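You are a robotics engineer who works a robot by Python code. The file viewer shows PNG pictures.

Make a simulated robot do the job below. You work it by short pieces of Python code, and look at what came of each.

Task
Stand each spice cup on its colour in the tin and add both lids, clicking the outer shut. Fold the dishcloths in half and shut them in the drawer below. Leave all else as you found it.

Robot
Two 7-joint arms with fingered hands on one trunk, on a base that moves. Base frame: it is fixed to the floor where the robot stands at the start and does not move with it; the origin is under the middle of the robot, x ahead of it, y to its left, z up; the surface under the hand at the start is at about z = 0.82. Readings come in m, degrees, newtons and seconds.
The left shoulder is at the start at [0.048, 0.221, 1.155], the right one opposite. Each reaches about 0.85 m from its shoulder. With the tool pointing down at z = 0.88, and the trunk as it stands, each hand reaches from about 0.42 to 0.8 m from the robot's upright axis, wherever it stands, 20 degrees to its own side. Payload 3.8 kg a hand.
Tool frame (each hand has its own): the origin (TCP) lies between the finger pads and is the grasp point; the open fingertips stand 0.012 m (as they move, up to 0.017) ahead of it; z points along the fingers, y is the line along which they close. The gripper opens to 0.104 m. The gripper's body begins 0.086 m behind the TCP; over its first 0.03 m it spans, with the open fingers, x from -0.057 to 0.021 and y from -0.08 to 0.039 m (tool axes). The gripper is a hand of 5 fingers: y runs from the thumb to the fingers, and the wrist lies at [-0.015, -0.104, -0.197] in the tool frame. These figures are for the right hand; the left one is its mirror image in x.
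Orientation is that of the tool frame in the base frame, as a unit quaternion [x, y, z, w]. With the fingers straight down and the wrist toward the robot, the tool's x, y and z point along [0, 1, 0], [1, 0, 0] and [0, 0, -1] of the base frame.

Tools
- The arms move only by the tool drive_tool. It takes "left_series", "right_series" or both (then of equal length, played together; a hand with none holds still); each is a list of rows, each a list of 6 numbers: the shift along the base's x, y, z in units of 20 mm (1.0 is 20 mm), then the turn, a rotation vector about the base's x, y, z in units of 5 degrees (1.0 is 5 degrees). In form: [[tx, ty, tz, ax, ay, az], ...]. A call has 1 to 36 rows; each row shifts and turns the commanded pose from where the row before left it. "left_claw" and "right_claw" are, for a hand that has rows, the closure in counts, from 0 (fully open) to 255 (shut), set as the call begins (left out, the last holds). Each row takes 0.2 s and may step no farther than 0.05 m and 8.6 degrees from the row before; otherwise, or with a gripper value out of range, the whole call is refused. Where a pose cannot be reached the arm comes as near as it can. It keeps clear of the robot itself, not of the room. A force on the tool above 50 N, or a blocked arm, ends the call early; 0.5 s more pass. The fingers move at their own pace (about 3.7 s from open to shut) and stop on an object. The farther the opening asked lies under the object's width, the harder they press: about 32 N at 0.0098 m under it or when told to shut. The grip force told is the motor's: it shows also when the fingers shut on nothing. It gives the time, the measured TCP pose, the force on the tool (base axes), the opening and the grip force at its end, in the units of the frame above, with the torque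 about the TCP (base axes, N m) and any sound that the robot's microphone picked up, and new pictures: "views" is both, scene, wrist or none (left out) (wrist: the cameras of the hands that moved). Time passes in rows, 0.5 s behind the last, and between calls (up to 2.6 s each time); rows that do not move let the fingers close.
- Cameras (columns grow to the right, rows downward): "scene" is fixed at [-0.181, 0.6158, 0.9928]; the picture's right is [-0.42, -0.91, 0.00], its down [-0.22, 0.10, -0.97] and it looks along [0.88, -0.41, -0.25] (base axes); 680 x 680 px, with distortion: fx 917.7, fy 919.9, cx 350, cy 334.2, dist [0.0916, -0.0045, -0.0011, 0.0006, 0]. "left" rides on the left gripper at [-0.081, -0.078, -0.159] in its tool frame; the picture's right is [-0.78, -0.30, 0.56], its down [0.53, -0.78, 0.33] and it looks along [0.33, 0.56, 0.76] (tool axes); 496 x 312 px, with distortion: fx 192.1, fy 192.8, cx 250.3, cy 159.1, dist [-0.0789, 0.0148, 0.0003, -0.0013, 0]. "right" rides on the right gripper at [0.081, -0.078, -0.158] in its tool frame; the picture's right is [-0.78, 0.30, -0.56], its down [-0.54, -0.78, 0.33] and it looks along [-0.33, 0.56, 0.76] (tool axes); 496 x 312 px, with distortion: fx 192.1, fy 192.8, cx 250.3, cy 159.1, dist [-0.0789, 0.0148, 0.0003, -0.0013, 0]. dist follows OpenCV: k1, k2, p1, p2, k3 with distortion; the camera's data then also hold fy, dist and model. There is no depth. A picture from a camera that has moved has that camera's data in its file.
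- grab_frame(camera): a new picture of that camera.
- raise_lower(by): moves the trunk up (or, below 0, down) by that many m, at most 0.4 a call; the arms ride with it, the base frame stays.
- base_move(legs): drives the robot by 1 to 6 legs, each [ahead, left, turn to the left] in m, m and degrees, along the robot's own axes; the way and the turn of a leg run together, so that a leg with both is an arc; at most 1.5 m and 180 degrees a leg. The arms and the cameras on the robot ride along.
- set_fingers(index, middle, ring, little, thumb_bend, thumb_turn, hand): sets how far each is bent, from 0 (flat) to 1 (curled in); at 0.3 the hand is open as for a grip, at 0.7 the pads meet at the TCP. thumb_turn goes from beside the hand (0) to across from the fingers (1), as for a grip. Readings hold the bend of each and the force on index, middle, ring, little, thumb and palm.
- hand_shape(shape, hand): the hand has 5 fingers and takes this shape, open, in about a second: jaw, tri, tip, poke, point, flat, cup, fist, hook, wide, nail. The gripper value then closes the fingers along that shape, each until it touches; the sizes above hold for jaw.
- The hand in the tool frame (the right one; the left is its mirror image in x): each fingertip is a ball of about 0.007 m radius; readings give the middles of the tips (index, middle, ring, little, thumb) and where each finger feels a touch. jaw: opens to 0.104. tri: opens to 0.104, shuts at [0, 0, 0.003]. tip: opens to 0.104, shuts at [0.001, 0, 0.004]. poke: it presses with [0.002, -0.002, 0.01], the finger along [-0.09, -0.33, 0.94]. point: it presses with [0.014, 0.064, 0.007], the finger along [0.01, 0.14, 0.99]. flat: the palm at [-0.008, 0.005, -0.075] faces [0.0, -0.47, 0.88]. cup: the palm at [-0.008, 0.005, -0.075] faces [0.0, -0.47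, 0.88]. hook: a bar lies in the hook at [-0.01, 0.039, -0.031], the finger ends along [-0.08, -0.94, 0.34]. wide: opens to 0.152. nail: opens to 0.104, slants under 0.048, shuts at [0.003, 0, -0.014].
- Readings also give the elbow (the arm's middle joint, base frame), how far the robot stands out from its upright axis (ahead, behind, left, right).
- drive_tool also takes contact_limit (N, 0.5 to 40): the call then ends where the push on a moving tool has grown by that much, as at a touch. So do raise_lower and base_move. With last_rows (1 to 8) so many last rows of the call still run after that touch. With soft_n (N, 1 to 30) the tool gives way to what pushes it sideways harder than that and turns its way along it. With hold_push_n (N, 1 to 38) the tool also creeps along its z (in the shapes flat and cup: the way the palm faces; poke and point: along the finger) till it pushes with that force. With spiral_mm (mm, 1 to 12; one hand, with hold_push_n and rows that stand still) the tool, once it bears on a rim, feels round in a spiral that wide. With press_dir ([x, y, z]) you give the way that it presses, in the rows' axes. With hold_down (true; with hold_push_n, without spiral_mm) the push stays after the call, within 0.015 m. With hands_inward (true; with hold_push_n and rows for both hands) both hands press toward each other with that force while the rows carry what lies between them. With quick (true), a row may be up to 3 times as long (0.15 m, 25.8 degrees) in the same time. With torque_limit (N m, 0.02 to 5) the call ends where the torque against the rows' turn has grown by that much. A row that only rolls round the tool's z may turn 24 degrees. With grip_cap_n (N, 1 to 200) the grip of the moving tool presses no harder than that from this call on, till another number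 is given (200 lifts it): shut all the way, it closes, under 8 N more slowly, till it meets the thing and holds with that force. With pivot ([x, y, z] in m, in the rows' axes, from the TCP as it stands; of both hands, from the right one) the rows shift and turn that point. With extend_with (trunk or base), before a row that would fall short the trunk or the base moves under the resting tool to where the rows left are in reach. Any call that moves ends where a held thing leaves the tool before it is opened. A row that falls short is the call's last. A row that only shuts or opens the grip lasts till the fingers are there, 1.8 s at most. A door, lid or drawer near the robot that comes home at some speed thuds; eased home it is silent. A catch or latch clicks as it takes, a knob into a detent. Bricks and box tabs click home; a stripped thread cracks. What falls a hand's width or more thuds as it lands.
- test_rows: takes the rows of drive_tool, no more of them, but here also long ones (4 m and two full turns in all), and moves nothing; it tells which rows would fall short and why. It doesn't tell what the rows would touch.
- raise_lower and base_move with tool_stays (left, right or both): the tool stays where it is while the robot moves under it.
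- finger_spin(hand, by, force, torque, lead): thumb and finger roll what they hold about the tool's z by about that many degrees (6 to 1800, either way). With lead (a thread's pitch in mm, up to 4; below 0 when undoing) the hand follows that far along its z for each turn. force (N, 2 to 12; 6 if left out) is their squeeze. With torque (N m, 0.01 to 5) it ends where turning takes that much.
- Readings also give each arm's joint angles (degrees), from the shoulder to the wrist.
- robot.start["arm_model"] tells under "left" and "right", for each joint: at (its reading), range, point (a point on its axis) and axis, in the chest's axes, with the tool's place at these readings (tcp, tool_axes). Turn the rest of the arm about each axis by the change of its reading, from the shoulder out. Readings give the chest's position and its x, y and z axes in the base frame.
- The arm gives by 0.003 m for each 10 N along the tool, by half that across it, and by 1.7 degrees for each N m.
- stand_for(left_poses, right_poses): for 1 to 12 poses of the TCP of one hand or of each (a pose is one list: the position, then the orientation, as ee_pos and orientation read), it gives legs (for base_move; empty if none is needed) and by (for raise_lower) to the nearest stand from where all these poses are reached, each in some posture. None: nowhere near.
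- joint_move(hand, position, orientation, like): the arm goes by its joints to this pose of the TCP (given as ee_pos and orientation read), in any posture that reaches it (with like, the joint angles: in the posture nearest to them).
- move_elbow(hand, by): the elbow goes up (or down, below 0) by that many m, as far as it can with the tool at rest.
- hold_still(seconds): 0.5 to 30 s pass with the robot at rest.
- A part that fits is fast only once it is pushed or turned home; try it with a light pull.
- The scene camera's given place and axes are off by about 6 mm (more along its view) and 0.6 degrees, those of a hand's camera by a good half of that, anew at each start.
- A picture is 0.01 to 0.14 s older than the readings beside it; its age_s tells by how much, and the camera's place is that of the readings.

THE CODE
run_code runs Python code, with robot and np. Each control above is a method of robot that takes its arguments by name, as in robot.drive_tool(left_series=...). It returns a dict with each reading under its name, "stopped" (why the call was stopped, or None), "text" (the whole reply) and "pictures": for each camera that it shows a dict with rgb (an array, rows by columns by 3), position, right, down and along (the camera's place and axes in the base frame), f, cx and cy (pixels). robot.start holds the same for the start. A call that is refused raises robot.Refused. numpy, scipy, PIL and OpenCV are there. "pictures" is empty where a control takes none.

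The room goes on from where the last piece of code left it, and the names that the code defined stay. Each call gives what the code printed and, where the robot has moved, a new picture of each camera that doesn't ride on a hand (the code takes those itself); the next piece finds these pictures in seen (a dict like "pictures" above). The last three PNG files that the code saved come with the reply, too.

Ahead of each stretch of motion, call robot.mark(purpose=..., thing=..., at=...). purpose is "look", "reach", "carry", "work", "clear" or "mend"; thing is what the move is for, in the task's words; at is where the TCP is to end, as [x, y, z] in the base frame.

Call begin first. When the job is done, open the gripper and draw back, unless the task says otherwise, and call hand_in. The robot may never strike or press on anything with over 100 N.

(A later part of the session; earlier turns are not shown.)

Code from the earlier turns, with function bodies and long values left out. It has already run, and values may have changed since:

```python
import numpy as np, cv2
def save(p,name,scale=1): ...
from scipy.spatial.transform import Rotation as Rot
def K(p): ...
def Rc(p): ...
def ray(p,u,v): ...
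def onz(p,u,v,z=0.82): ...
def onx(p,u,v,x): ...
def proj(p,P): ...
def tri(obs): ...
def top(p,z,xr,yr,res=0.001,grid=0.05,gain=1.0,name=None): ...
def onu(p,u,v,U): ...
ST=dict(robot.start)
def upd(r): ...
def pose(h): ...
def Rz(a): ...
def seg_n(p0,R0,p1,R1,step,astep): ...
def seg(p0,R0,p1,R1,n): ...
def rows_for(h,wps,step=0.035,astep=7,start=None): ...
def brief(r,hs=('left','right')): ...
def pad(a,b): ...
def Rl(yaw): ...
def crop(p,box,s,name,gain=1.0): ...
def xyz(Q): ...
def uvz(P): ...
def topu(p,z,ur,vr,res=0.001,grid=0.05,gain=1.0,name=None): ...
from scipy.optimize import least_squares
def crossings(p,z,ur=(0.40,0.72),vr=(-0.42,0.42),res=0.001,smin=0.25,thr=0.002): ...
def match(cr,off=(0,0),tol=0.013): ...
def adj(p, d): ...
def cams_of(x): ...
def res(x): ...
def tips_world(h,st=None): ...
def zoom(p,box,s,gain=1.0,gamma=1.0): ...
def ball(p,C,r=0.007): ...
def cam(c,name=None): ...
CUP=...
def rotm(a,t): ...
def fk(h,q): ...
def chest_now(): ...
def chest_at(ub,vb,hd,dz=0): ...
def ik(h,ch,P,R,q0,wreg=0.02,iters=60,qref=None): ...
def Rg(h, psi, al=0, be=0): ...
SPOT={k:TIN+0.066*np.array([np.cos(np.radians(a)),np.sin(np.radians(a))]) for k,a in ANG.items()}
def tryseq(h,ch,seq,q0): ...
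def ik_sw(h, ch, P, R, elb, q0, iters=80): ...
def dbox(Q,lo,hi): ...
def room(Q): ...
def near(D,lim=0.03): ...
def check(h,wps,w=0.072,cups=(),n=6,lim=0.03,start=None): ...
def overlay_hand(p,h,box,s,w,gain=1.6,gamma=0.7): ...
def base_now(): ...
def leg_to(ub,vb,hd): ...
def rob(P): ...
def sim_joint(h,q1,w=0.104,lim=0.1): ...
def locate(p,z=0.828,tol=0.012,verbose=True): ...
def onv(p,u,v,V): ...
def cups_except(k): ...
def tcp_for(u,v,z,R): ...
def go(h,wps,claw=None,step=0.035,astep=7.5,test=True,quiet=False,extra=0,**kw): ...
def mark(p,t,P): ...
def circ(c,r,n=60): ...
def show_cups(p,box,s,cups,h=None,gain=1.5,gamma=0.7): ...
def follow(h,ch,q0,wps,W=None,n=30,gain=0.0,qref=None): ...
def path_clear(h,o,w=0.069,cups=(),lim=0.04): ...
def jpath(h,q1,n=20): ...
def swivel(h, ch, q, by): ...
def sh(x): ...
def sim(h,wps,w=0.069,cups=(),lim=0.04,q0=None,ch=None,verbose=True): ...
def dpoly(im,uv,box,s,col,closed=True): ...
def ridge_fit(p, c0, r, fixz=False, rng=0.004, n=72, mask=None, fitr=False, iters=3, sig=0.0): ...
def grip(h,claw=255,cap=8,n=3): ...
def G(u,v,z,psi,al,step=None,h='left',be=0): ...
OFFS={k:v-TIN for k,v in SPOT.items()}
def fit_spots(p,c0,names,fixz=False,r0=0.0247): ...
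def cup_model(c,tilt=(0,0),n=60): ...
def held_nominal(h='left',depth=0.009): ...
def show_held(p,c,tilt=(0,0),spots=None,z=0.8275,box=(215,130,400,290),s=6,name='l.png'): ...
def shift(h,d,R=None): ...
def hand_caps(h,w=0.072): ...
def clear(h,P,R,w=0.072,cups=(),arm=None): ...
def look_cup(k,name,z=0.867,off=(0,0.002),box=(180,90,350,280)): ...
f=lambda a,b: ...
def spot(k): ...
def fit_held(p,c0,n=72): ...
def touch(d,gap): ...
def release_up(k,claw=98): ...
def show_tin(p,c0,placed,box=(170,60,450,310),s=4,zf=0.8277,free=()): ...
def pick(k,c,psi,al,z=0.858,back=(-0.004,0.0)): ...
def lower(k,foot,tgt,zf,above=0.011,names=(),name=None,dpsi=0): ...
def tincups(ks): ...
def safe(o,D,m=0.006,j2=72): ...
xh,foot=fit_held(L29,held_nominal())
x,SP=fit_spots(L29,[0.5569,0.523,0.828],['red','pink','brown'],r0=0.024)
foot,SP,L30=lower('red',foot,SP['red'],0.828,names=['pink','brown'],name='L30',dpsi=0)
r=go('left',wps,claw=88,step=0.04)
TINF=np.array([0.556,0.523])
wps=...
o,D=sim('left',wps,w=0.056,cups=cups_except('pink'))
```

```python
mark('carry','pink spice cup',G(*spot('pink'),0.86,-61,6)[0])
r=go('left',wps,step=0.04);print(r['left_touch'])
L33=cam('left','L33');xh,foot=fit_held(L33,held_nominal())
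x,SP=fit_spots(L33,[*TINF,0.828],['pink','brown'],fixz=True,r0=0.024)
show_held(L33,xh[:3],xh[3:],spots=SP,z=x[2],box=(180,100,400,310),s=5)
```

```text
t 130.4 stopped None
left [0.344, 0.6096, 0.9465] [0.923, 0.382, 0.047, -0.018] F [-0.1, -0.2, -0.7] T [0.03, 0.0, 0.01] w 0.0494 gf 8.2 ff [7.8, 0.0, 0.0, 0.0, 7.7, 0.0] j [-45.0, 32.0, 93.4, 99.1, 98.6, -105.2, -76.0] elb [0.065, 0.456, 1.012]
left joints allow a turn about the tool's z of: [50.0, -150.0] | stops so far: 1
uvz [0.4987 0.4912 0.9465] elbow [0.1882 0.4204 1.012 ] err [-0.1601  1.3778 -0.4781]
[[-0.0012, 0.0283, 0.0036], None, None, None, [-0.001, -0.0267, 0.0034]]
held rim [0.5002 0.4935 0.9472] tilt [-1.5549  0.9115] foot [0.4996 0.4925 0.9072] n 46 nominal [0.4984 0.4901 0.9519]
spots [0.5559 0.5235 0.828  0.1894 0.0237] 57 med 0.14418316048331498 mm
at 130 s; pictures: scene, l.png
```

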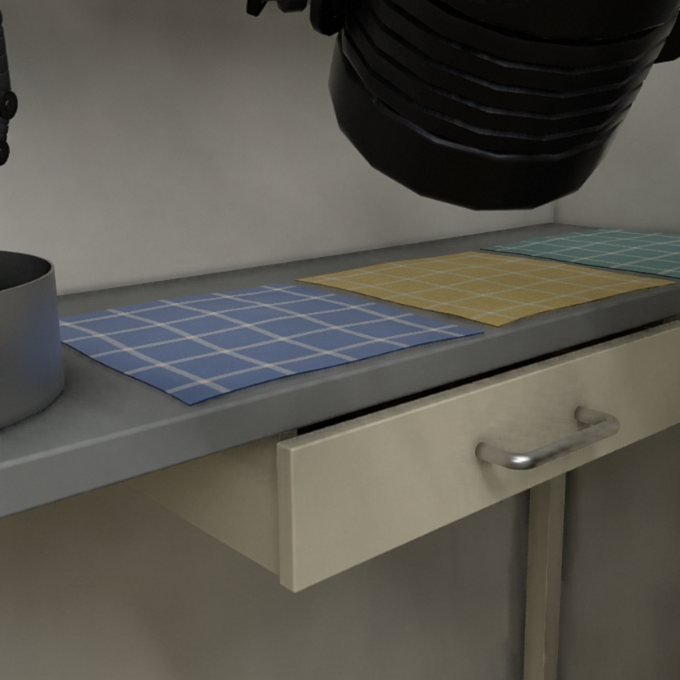

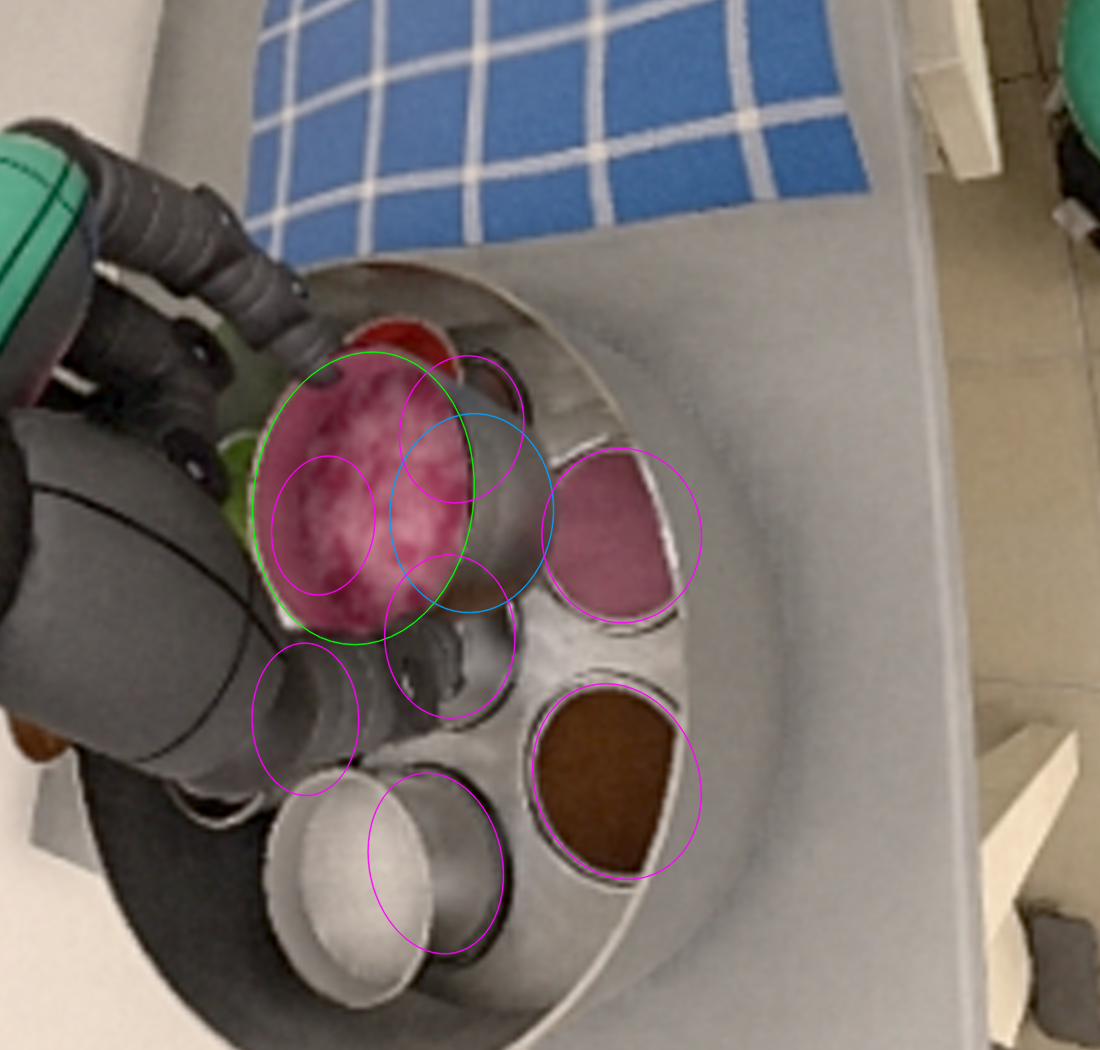

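```python
d=SP['pink']-np.array([0.4978,0.4925])+np.array([0.0006,0.0004]);print(d)
P,R=pose('left');R1=Rg('left',-61,5.5)
wps=[(P+xyz([d[0],d[1],-0.02]),R1,0.02),(P+xyz([d[0],d[1],-0.035]),R1,0.015)]
r=go('left',wps)
wps=[shift('left',[0,0,-0.036])+(0.005,)]
r=go('left',wps,contact_limit=2)
L34=cam('left','L34');xh,ft=fit_held(L34,held_nominal());show_held(L34,xh[:3],xh[3:],spots=SP,z=0.828,box=(180,100,400,310),s=5)
```

```text
[ 0.0016 -0.0018]
t 131.6 stopped None
left [0.3461, 0.6079, 0.9115] [0.924, 0.38, 0.045, -0.019] F [0.1, 0.0, -0.5] T [-0.01, 0.01, -0.01] w 0.0498 gf 7.9 ff [7.7, 0.0, 0.0, 0.0, 7.7, 0.0] j [-43.4, 29.7, 88.9, 98.9, 95.8, -102.4, -79.1] elb [0.062, 0.447, 1.0011]
left joints allow a turn about the tool's z of: [60.0, -150.0] | stops so far: 1
uvz [0.5003 0.489  0.9115] elbow [0.1828 0.4126 1.0011] err [ 0.0684 -0.4263  0.    ]
t 133.5 stopped None
left [0.3464, 0.6083, 0.8755] [0.924, 0.38, 0.046, -0.02] F [-0.1, -0.1, -0.4] T [0.02, -0.02, 0.02] w 0.0499 gf 8.4 ff [7.6, 0.0, 0.0, 0.0, 7.6, 0.0] j [-41.8, 27.7, 84.8, 97.6, 93.1, -99.6, -82.7] elb [0.0609, 0.4378, 0.9901]
left joints allow a turn about the tool's z of: [80.0, -340.0] | stops so far: 1
uvz [0.5007 0.4893 0.8755] elbow [0.1792 0.4041 0.9901] err [0.3 0.4 0. ]
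held rim [0.5045 0.4922 0.8762] tilt [-2.5923  3.4239] foot [0.5021 0.4904 0.8363] n 55 nominal [0.5013 0.4892 0.8807]
at 134 s; pictures: scene, l.png
```

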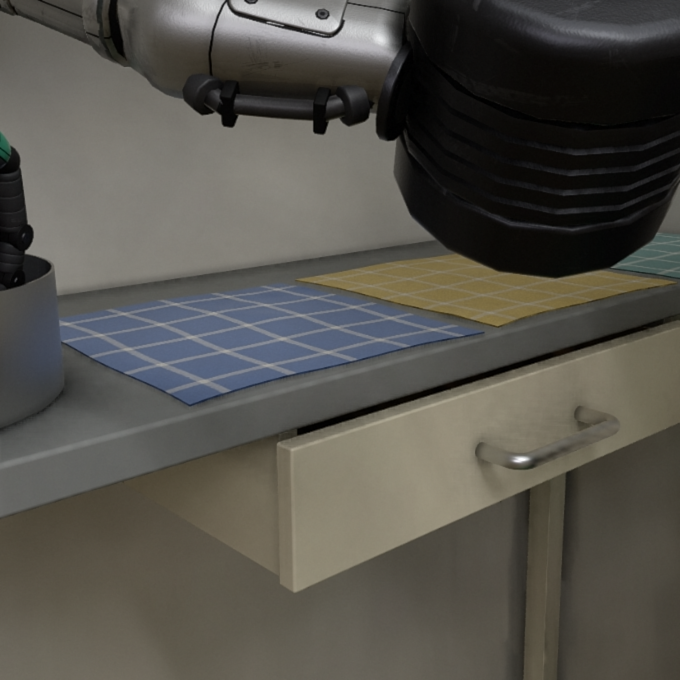

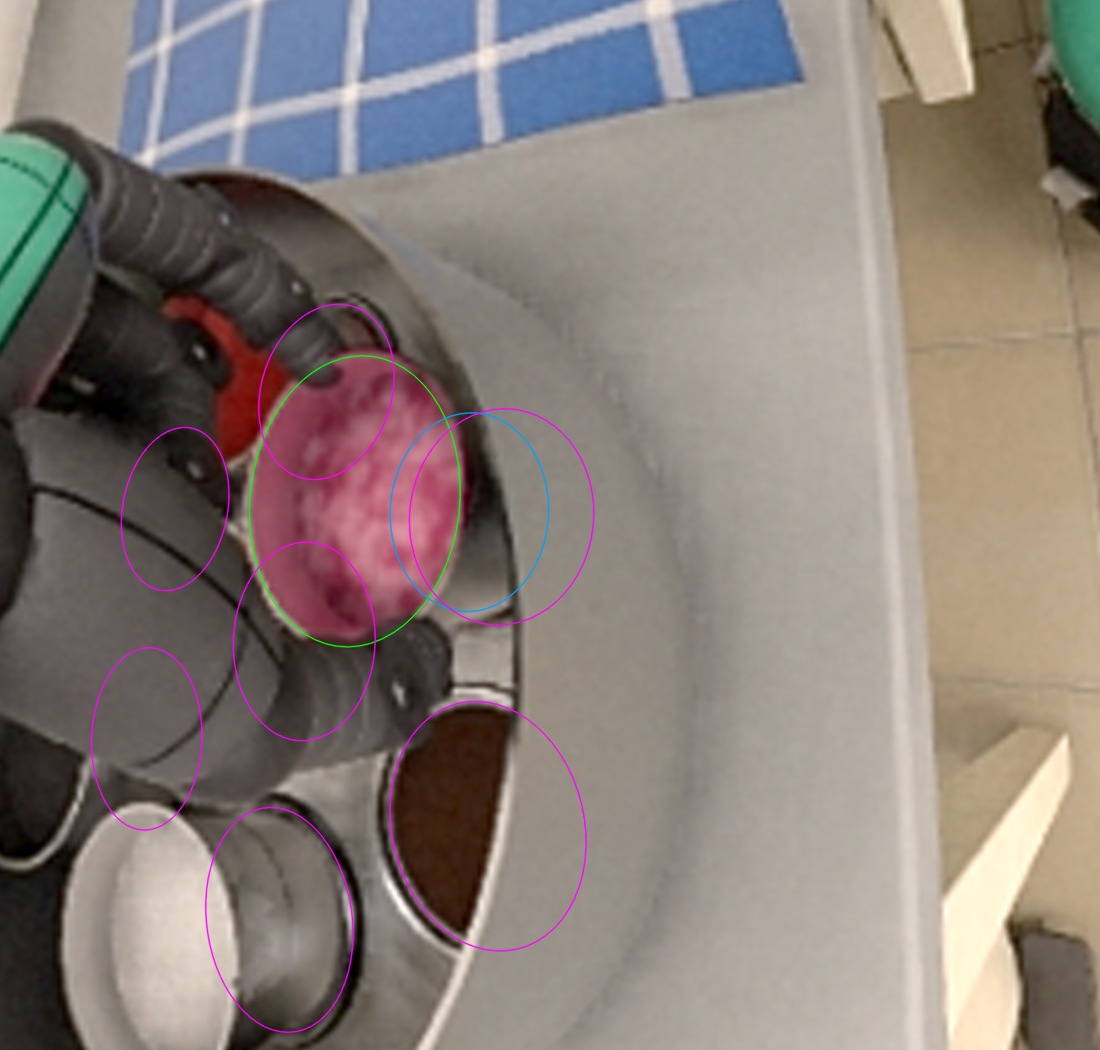

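```python
r=touch((-0.0007,0.0),0.0108)
print(r['left_finger forces'])
if abs(r['left_ee_pos'][2]-0.865)<0.0028:
    mark('clear','pink spice cup',shift('left',[0,0,0.075])[0])
    r=upd(robot.drive_tool(left_series=[[0.]*6],left_claw=106));print('w',r['left_grip_width'],r['left_finger forces'],r['left_wrist_force'],r.get('left_touch'))
    L35=cam('left','L35');show_held(L35,[*SP['pink'],0.868],spots=SP,z=0.828,box=(180,100,400,310),s=5)
```

```text
t 135.7 stopped stopped in row 8 (left hand): the force on the tool changed by as much as was asked; the commanded pose now lies on the row's line, as far along as the tool got
left [0.3461, 0.6076, 0.8629] [0.924, 0.38, 0.046, -0.02] F [-0.1, 0.1, 0.3] T [0.02, -0.01, 0.01] w 0.0499 gf 7.8 ff [7.4, 0.0, 0.0, 0.1, 7.5, 0.0] j [-41.3, 26.9, 83.4, 97.1, 92.2, -98.6, -84.1] elb [0.0611, 0.4351, 0.9872]
left joints allow a turn about the tool's z of: [100.0, -340.0] | stops so far: 1 | stopped in row 8 (left hand): the force on the tool changed by as much as was asked; the commanded pose now lies on the row's line, as far along as the tool got
uvz [0.5002 0.4887 0.8629] elbow [0.1787 0.4014 0.9872] err [ 0.3729 -0.5071  3.2   ]
went down 0.012599999999999945 of 0.0108 [[-0.0004, 0.0283, 0.0035], None, None, None, [-0.0001, -0.0266, 0.0032]]
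[7.4, 0.0, 0.0, 0.1, 7.5, 0.0]
w 0.062 [0.1, 0.1, 0.0, 0.0, 0.0, 0.0] [0.0, 0.1, 0.0] None
at 137 s; pictures: scene, l.png
```

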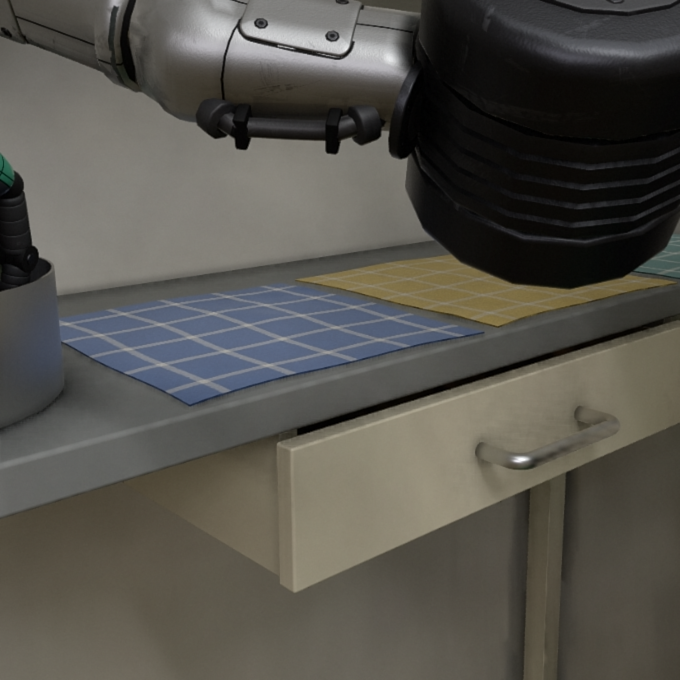

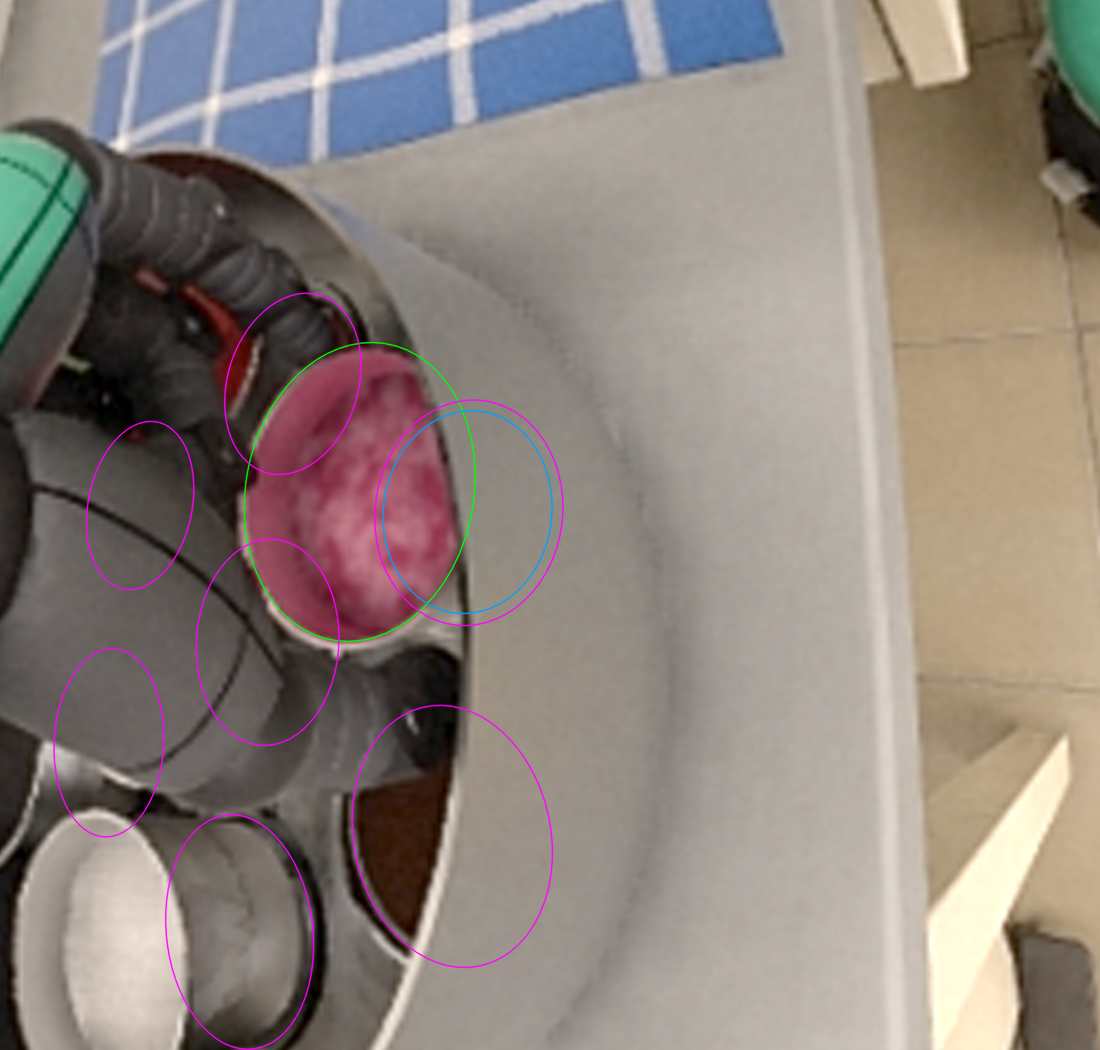

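```python
r=go('left',[shift('left',[0.0005,0,0.024])+(0.012,),shift('left',[0.001,0,0.072])+(0.028,)]);CUP['pink']=(*SPOT['pink'],0.869)
L36=cam('left','L36');show_tin(L36,(0.5559,0.5235),['pink','red','white'],zf=0.828,box=(170,110,400,310),s=5)
wps=[G(0.56,0.56,0.935,-45,8),G(0.68,0.565,0.925,-37,9),G(0.708,0.560,0.888,-37,9,0.02)]
o,D=sim('left',wps,cups=list(CUP.items()));safe(o,D)
mark('reach','brown spice cup',G(*CUP['brown'],0.86,-37,9)[0])
r=go('left',wps,claw=90)
L37,c,c2=look_cup('brown','L37',off=(0.0,0.003))
```

```text
t 138.6 stopped None
left [0.3459, 0.6079, 0.9353] [0.923, 0.381, 0.046, -0.02] F [0.1, -0.1, -0.2] T [0.0, -0.01, -0.01] w 0.062 gf 0.1 ff [0.0, 0.0, 0.0, 0.0, 0.0, 0.0] j [-43.7, 31.4, 91.9, 99.3, 97.0, -104.8, -76.7] elb [0.0659, 0.4531, 1.0059]
left joints allow a turn about the tool's z of: [50.0, -150.0] | stops so far: 1
uvz [0.5001 0.489  0.9353] elbow [0.1882 0.4174 1.0059] err [-1.2613 -0.0756  0.6   ]
pink off [0.5 1.5] 59 0.22
red off [0.9 0.9] 69 0.2
white off [-0.  -1.1] 50 0.41
  wp 0 [-43.  41.  92.  84.  90. -95. -72.] elb [0.23 0.44 1.02] err 0.0001
  wp 1 [-37.  58.  79.  67.  86. -82. -66.] elb [0.31 0.44 1.05] err 0.0001
  wp 2 [-32.  61.  69.  60.  89. -76. -69.] elb [0.34 0.44 1.05] err 0.0001
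   {'wall': (0.0174, 'little', 29), 'tin': (0.0145, 'thumb', 23), 'brown': (0.0153, 'index', 29), 'black': (0.0367, 'thumb', 28)}
t 141.2 stopped None
left [0.5267, 0.7326, 0.8922] [0.821, 0.565, 0.065, -0.045] F [0.1, -0.3, 0.1] T [0.03, 0.0, 0.02] w 0.0674 gf 0.0 ff [0.1, 0.1, 0.0, 0.0, 0.1, 0.0] j [-31.3, 61.0, 68.5, 60.0, 87.9, -75.8, -68.5] elb [0.2019, 0.513, 1.0531]
left joints allow a turn about the tool's z of: [20.0, -200.0] | stops so far: 1
uvz [0.7082 0.559  0.8922] elbow [0.3355 0.4375 1.0531] err [ 0.7079 -0.2736  0.2492]
2 centre [0.6339 0.3326 0.8285] offset [-0.0019  0.0031 -0.0045  0.1877] rms px 3.873804828172047e-10
fixz [0.7112 0.5591 0.867  0.0283] 56 0.19737582024894706
fixr [0.7112 0.5591 0.867  0.0283] 56 0.1973707082480406
at 141 s; pictures: scene, c.png, l.png
```

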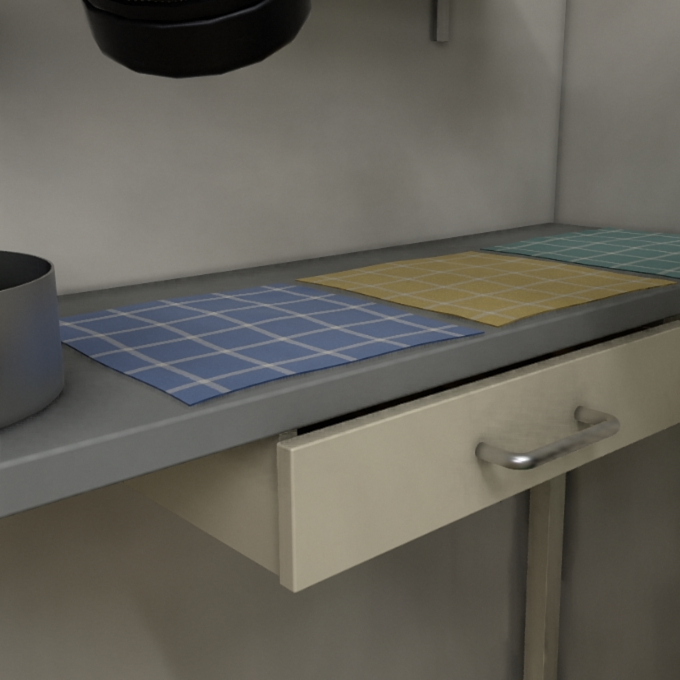

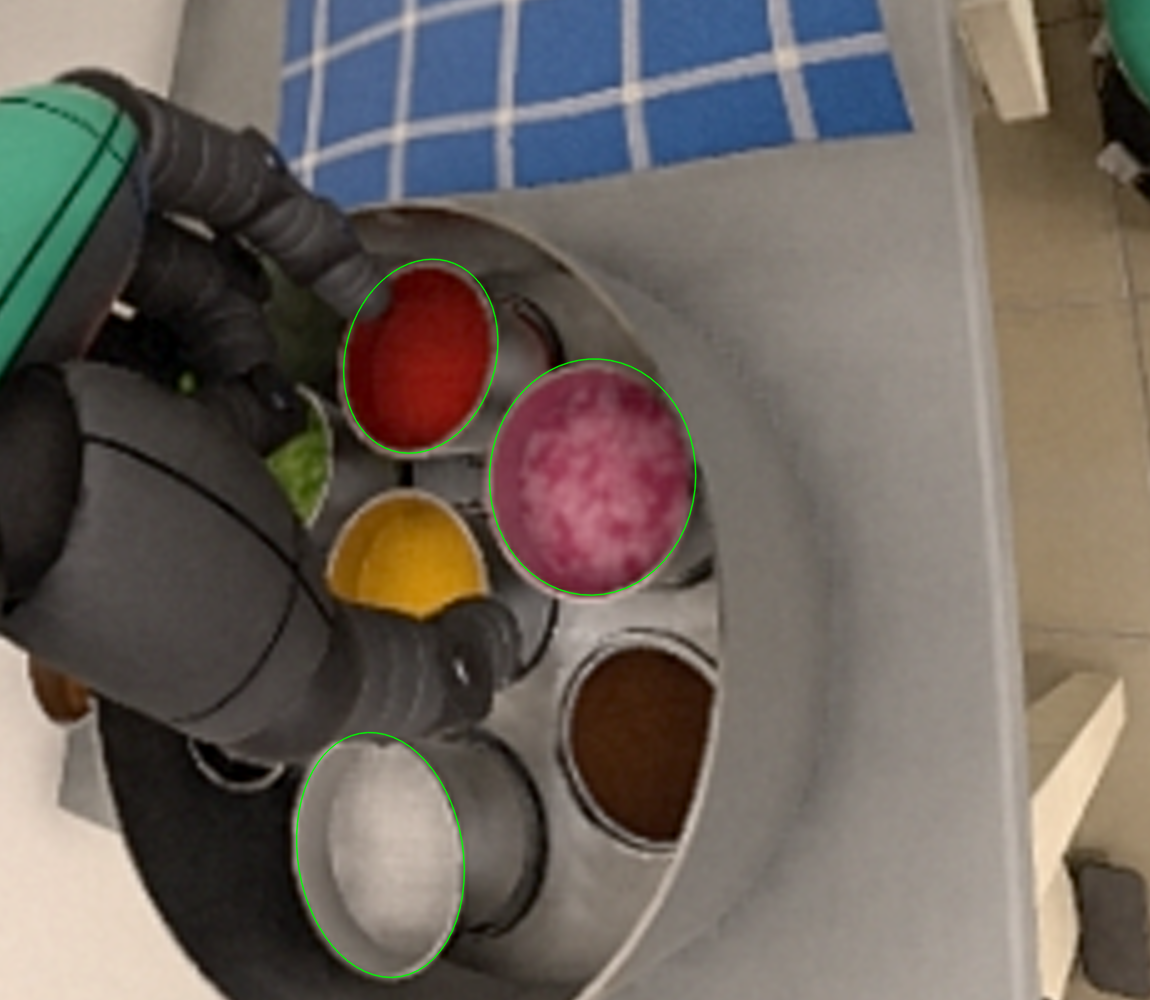

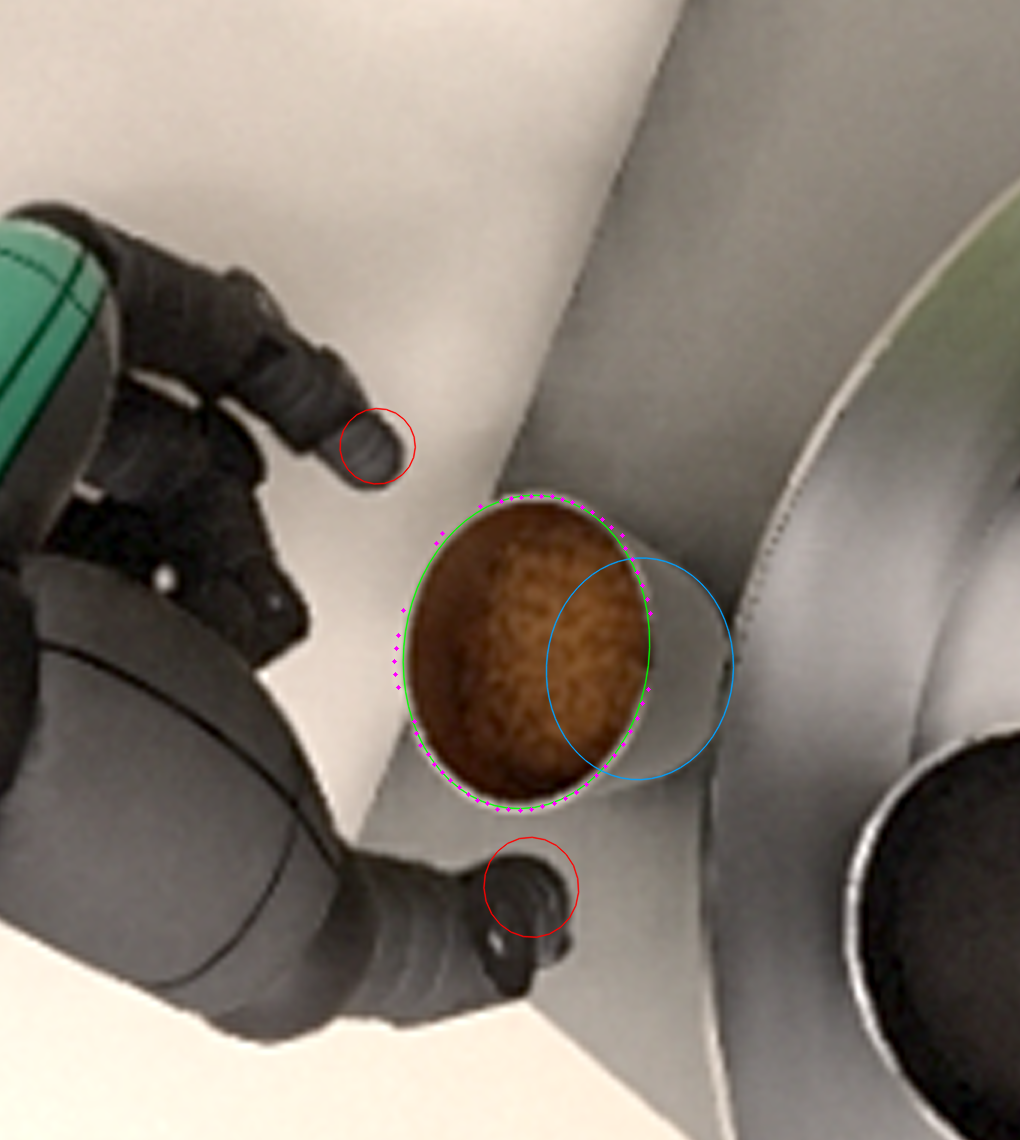

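```python
pick('brown',(0.7145,0.560),-37,9,z=0.859,back=(-0.001,0))
TINF=np.array([0.5555,0.521])
wps=[G(0.712,0.56,0.885,-37,9,0.013),G(0.70,0.565,0.945,-30,9,0.03),G(0.59,0.585,0.945,15,9),G(*spot('brown'),0.943,60,8,0.025)]
o,D=sim('left',wps,w=0.056,cups=cups_except('brown'));safe(o,D,m=0.004)
mark('carry','brown spice cup',G(*spot('brown'),0.86,60,8)[0])
r=go('left',wps,step=0.04);print(r['left_touch'])
L38=cam('left','L38');xh,foot=fit_held(L38,held_nominal())
x,SP=fit_spots(L38,[*TINF,0.828],['brown'],fixz=True,r0=0.024)
show_held(L38,xh[:3],xh[3:],spots=SP,z=x[2],box=(190,80,430,310),s=5)
for k in('pink','white','yellow','red'):print(k,ridge_fit(L38,[*SP[k],0.868],0.0287,fixz=True)[:3],SP[k])
```

```text
wp 0 [-29.  62.  65.  57.  89. -74. -70.] elb [0.34 0.44 1.05] err 0.0001
  wp 1 [-28.  61.  63.  56.  89. -72. -72.] elb [0.34 0.43 1.05] err 0.0001
   {'wall': (0.0109, 'little', 19), 'tin': (0.018, 'thumb', 19), 'brown': (0.0059, 'index', 12)}
t 142.8 stopped None
left [0.5321, 0.735, 0.862] [0.821, 0.565, 0.065, -0.045] F [0.1, -0.2, 0.1] T [0.02, 0.01, 0.02] w 0.0674 gf 0.0 ff [0.1, 0.0, 0.0, 0.1, 0.0, 0.0] j [-27.8, 61.1, 62.7, 56.2, 89.0, -72.6, -71.5] elb [0.21, 0.511, 1.047]
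left joints allow a turn about the tool's z of: [20.0, -190.0] | stops so far: 1
uvz [0.7141 0.5599 0.862 ] elbow [0.3427 0.4333 1.047 ] err [-0.1403  0.3347 -0.9508]
t 144.3 stopped None
left [0.5322, 0.7349, 0.8623] [0.822, 0.565, 0.065, -0.045] F [0.2, -0.2, 0.1] T [0.02, 0.01, 0.02] w 0.0503 gf 8.3 ff [7.0, 0.0, 0.0, 0.1, 6.8, 0.0] j [-27.9, 61.1, 62.8, 56.2, 89.0, -72.6, -71.5] elb [0.21, 0.5109, 1.0479]
left joints allow a turn about the tool's z of: [20.0, -190.0] | stops so far: 1
{'left_fingertips': [[-0.0004, 0.0326, 0.0044], [0.009, -0.0041, -0.0543], [0.0242, -0.0067, -0.063], [0.0355, -0.0078, -0.0686], [-0.0007, -0.0334, 0.0025]], 'left_touch': [[0.0008, 0.0287, 0.0038], None, None, None, [-0.0007, -0.0279, 0.0034]]}
  wp 0 [-30.  62.  67.  59.  88. -75. -69.] elb [0.34 0.44 1.05] err 0.0001
  wp 1 [-35.  60.  79.  67.  82. -80. -57.] elb [0.33 0.44 1.06] err 0.0001
  wp 2 [-43.  37.  87. 102.  56. -79.  -6.] elb [0.21 0.43 1.01] err 0.0001
  wp 3 [ -43.   26.   86.  123.   32. -100.   40.] elb [0.17 0.4  0.99] err 0.0001
   {'wall': (0.0116, 'little', 0), 'shelf': (0.0225, 'wrist', 36), 'counter': (0.0275, 'thumb', 0), 'tin': (0.0192, 'thumb', 0), 'black': (0.0365, 'thumb', 0)}
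t 148.6 stopped None
left [0.3265, 0.6696, 0.9467] [0.12, 0.991, 0.011, -0.066] F [0.1, -0.1, -0.5] T [0.03, 0.01, 0.01] w 0.0501 gf 7.9 ff [7.0, 0.0, 0.1, 0.1, 7.0, 0.1] j [-44.1, 25.9, 85.8, 123.7, 32.6, -98.9, 40.8] elb [0.0491, 0.4329, 0.9961]
left joints allow a turn about the tool's z of: [140.0, -40.0] | stops so far: 1
uvz [0.4984 0.5537 0.9467] elbow [0.1665 0.4026 0.9961] err [-0.3744 -0.1661 -0.2611]
[[0.0002, 0.0281, 0.0041], None, None, None, [-0.0009, -0.0283, 0.0044]]
held rim [0.4974 0.5515 0.9528] tilt [-9.0031 -3.2053] foot [0.4996 0.5452 0.9133] n 26 nominal [0.4982 0.5537 0.9514]
spots [ 0.5576  0.518   0.828  -0.      0.0236] 46 med 0.16666444370158628 mm
pink (array([0.5009, 0.4867, 0.868 , 0.0287]), 72, 0.27225316636622254) [0.5005 0.485 ]
white (array([0.5588, 0.583 , 0.868 , 0.0287]), 53, 0.2799491648654371) [0.5576 0.584 ]
yellow (array([0.556 , 0.5204, 0.868 , 0.0287]), 69, 0.11478784995313734) [0.5576 0.518 ]
red (array([0.5586, 0.4527, 0.868 , 0.0287]), 72, 0.10317788176221615) [0.5576 0.452 ]
at 149 s; pictures: scene, l.png
```

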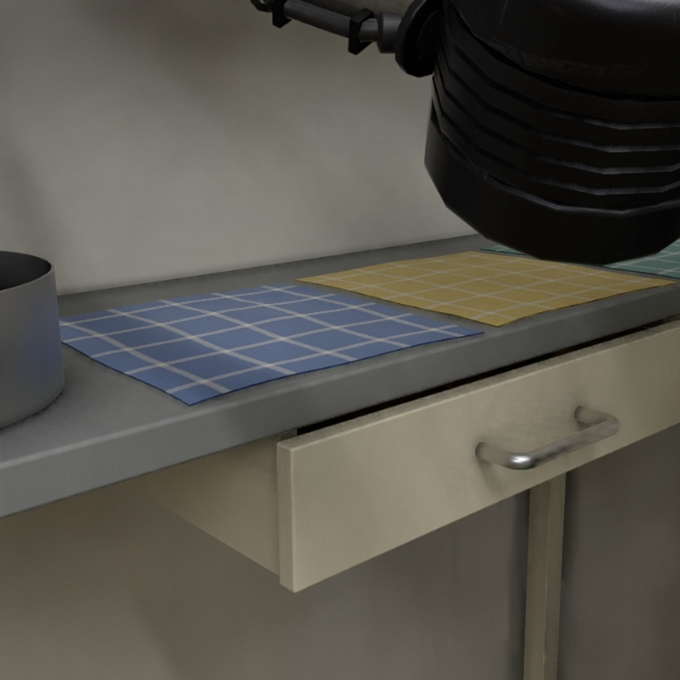

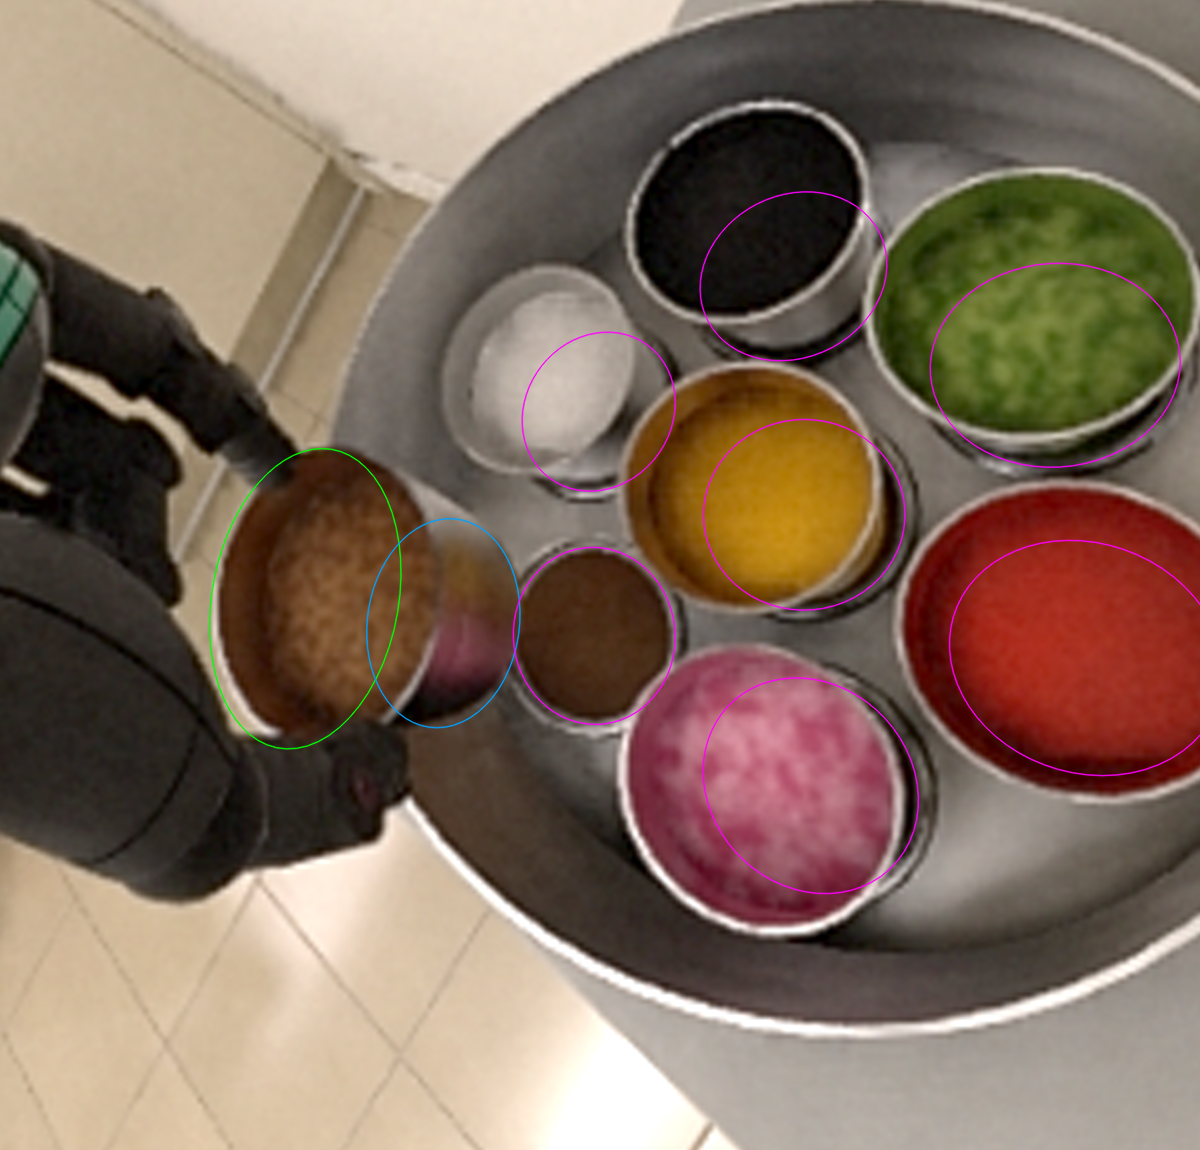

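```python
def fit_held_pts(p,c0,rimpts,footpts,box,s):
    A=np.array(rimpts,float)/s+box[:2];B=np.array(footpts,float)/s+box[:2];d=uvz(xyz(c0)-p['position']);d/=np.linalg.norm(d)
    def dist(E,uv):return np.array([np.min(np.linalg.norm(uv-e,axis=1)) for e in E])
    def f(x):
        Rt=Rot.from_rotvec([x[3],x[4],0],degrees=True)
        a=proj(p,xyz(x[:3]+Rt.apply(circ([0,0,0],0.0287,1500))));b=proj(p,xyz(x[:3]+Rt.apply(circ([0,0,-0.04],0.0225,1500))))
        return np.r_[dist(A,a)/0.4,dist(B,b)/0.5,(x[:3]-c0)@d/0.001,x[3:]/3]
    s_=least_squares(f,np.r_[c0+0.002*uvz(p['down'])+0.001*uvz(p['right']),0,0],x_scale=[.001]*3+[1,1],diff_step=None,jac='3-point');x=s_.x
    ft=cup_model(x[:3],x[3:])[2];print(x,ft,s_.cost);return x,ft
box=(190,80,430,310)
xh,foot=fit_held_pts(L38,held_nominal(depth=0.007),[(217,630),(228,680),(260,725),(385,715),(420,675),(440,610),(438,540),(415,485),(375,455),(222,560)],[(519,600),(505,670),(470,712),(500,545)],box,5)
show_held(L38,xh[:3],xh[3:],spots=SP,z=0.828,box=(215,150,335,250),s=9);print(SP['brown'])
```

```text
[ 0.4988  0.5514  0.9468 -0.6922  1.3085] [0.4979 0.5509 0.9068] 2.2951631523994314
[0.5005 0.551 ]
at 149 s; pictures: l.png
```

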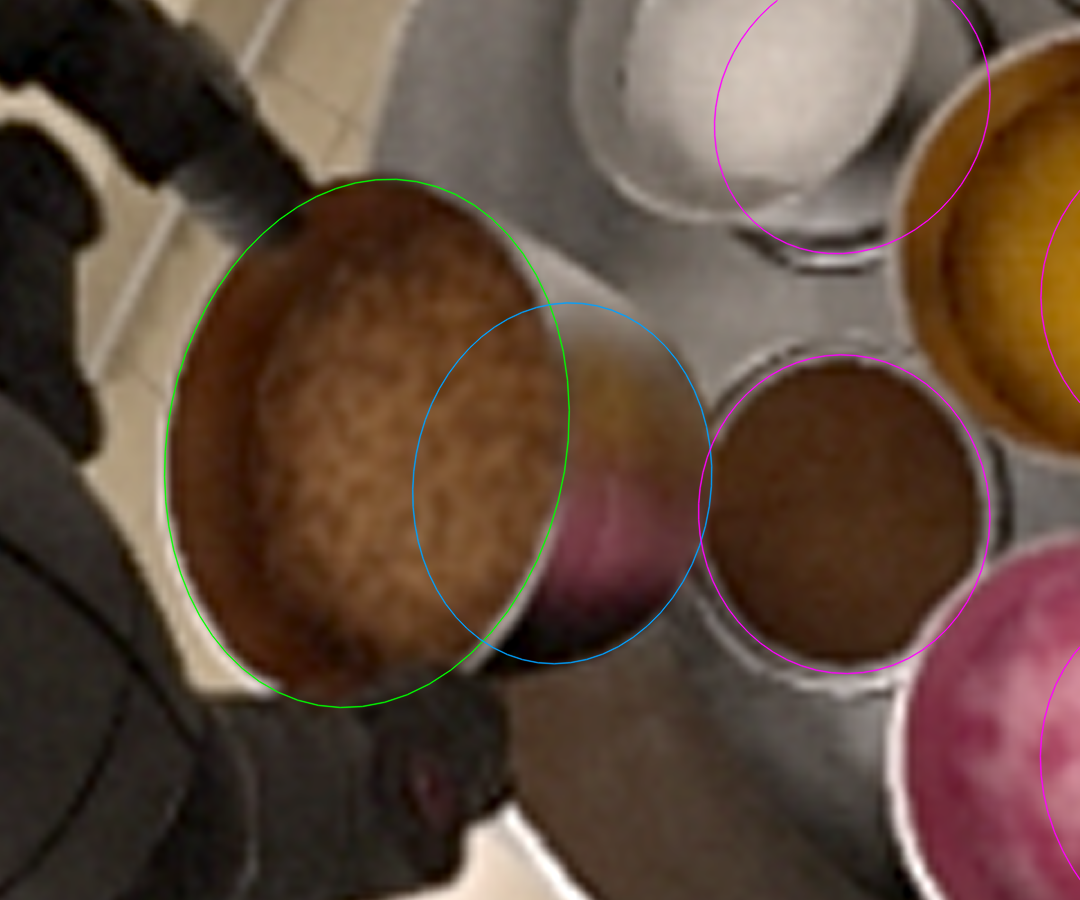

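```python
P,R=pose('left');R1=Rg('left',60,8);d=(0.0013,0.0015)
r=go('left',[(P+xyz([d[0],d[1],-0.016]),R1,0.016),(P+xyz([d[0],d[1],-0.032]),R1,0.016)])
r=go('left',[shift('left',[0,0,-0.039])+(0.005,)],contact_limit=2)
L39=cam('left','L39');P2,_=pose('left');c_=xh[:3]+uvz(P2-P);show_held(L39,c_,xh[3:],spots=SP,z=0.828,box=(190,80,430,310),s=5);print(c_,r['left_finger forces'])
```

```text
t 149.6 stopped None
left [0.3278, 0.6718, 0.9146] [0.122, 0.99, 0.005, -0.07] F [-0.1, -0.2, -0.3] T [0.01, -0.01, 0.0] w 0.05 gf 7.7 ff [7.4, 0.0, 0.0, 0.0, 7.4, 0.0] j [-44.3, 24.0, 81.4, 122.3, 30.6, -94.5, 41.9] elb [0.0439, 0.426, 0.991]
left joints allow a turn about the tool's z of: [150.0, -50.0] | stops so far: 1
uvz [0.5003 0.5554 0.9146] elbow [0.1596 0.3974 0.991 ] err [ 0.4638  0.3998 -0.1   ]
t 151.5 stopped None
left [0.3277, 0.6722, 0.8754] [0.122, 0.99, 0.005, -0.07] F [0.1, -0.2, -0.4] T [0.02, 0.0, 0.01] w 0.0498 gf 8.3 ff [7.1, 0.0, 0.0, 0.1, 7.2, 0.0] j [-43.2, 21.1, 76.1, 120.8, 26.7, -89.3, 42.8] elb [0.04, 0.4131, 0.9811]
left joints allow a turn about the tool's z of: [170.0, -40.0] | stops so far: 1
uvz [0.5003 0.5558 0.8754] elbow [0.1523 0.3861 0.9811] err [-0.1  0.4 -0.2]
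[0.5007 0.5535 0.8755] [7.1, 0.0, 0.0, 0.1, 7.2, 0.0]
at 152 s; pictures: scene, l.png
```

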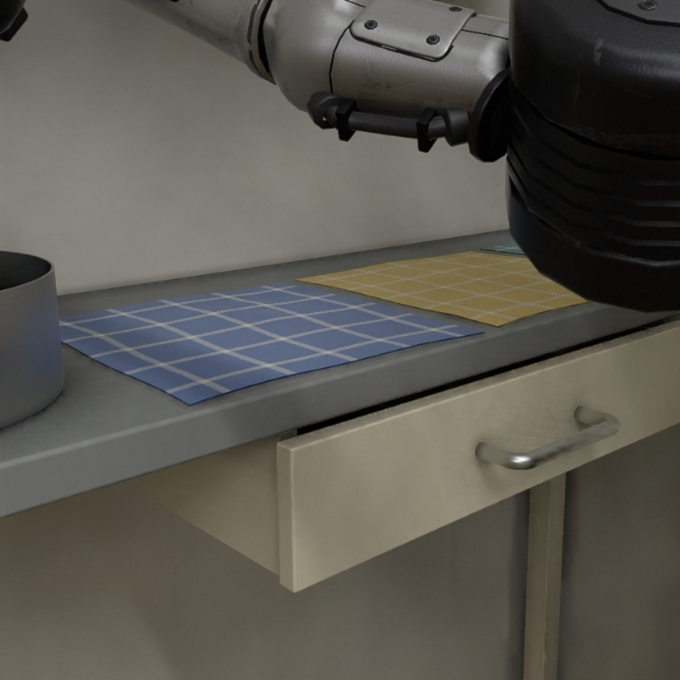

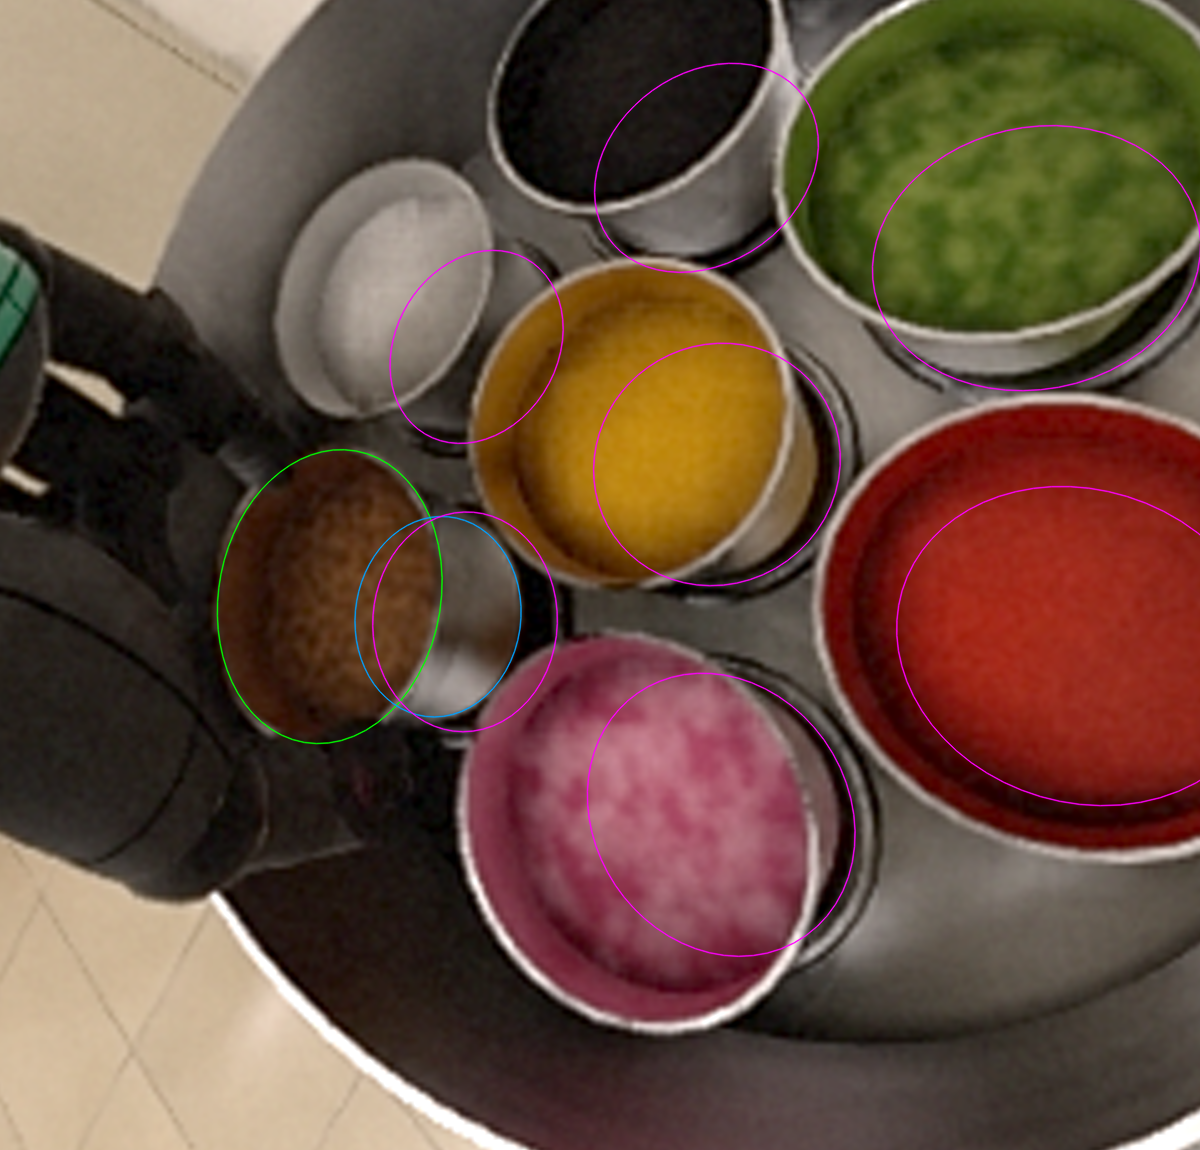

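```python
r=touch((-0.0003,-0.0013),0.0105)
print(r['left_finger forces'])
if abs(r['left_ee_pos'][2]-0.8655)<0.003:
    mark('clear','brown spice cup',shift('left',[0,0,0.075])[0])
    r=upd(robot.drive_tool(left_series=[[0.]*6],left_claw=108));print('w',r['left_grip_width'],r['left_finger forces'],r['left_wrist_force'],r.get('left_touch'))
    r=go('left',[shift('left',[0,0,0.024])+(0.012,),shift('left',[0,0,0.072])+(0.028,)]);CUP['brown']=(*SPOT['brown'],0.869)
    L40=cam('left','L40');show_tin(L40,(0.5576,0.518),list(OFFS),zf=0.828,box=(200,70,470,310),s=5)
```

```text
t 153.2 stopped stopped in row 6 (left hand): the force on the tool changed by as much as was asked; the commanded pose now lies on the row's line, as far along as the tool got
left [0.3277, 0.6702, 0.8669] [0.122, 0.99, 0.005, -0.07] F [0.0, -0.2, -0.4] T [0.02, -0.02, 0.01] w 0.0498 gf 8.2 ff [7.2, 0.1, 0.0, 0.0, 7.2, 0.0] j [-42.9, 20.4, 74.9, 120.7, 25.8, -88.3, 43.2] elb [0.0389, 0.409, 0.978]
left joints allow a turn about the tool's z of: [170.0, -40.0] | stops so far: 1 | stopped in row 6 (left hand): the force on the tool changed by as much as was asked; the commanded pose now lies on the row's line, as far along as the tool got
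uvz [0.4997 0.5539 0.8669] elbow [0.1501 0.3824 0.978 ] err [-0.07   -0.6677  7.    ]
went down 0.008499999999999952 of 0.0105 [[0.0001, 0.0282, 0.0046], None, None, None, [-0.0001, -0.0281, 0.0039]]
[7.2, 0.1, 0.0, 0.0, 7.2, 0.0]
w 0.0618 [0.1, 0.0, 0.1, 0.0, 0.0, 0.1] [-0.1, -0.2, 0.1] None
t 155.8 stopped None
left [0.3269, 0.6701, 0.9389] [0.121, 0.99, 0.005, -0.069] F [-0.2, -0.1, 0.0] T [0.02, -0.05, -0.02] w 0.062 gf 0.1 ff [0.0, 0.1, 0.0, 0.1, 0.1, 0.0] j [-43.3, 25.7, 84.8, 123.1, 31.9, -98.6, 40.2] elb [0.0511, 0.4319, 0.992]
left joints allow a turn about the tool's z of: [140.0, -30.0] | stops so far: 1
uvz [0.4989 0.554  0.9389] elbow [0.1682 0.4011 0.992 ] err [-0.8 -0.2  0.4]
white off [ 1.3 -1.3] 53 0.35
black off [1.3 1.7] 72 0.1
green off [0.3 2.6] 72 0.28
red off [0.9 0.7] 72 0.1
pink off [0.3 1.7] 72 0.21
brown off [-0.2  0.7] 70 0.14
yellow off [-1.6  2.3] 71 0.12
at 156 s; pictures: scene, c.png
```

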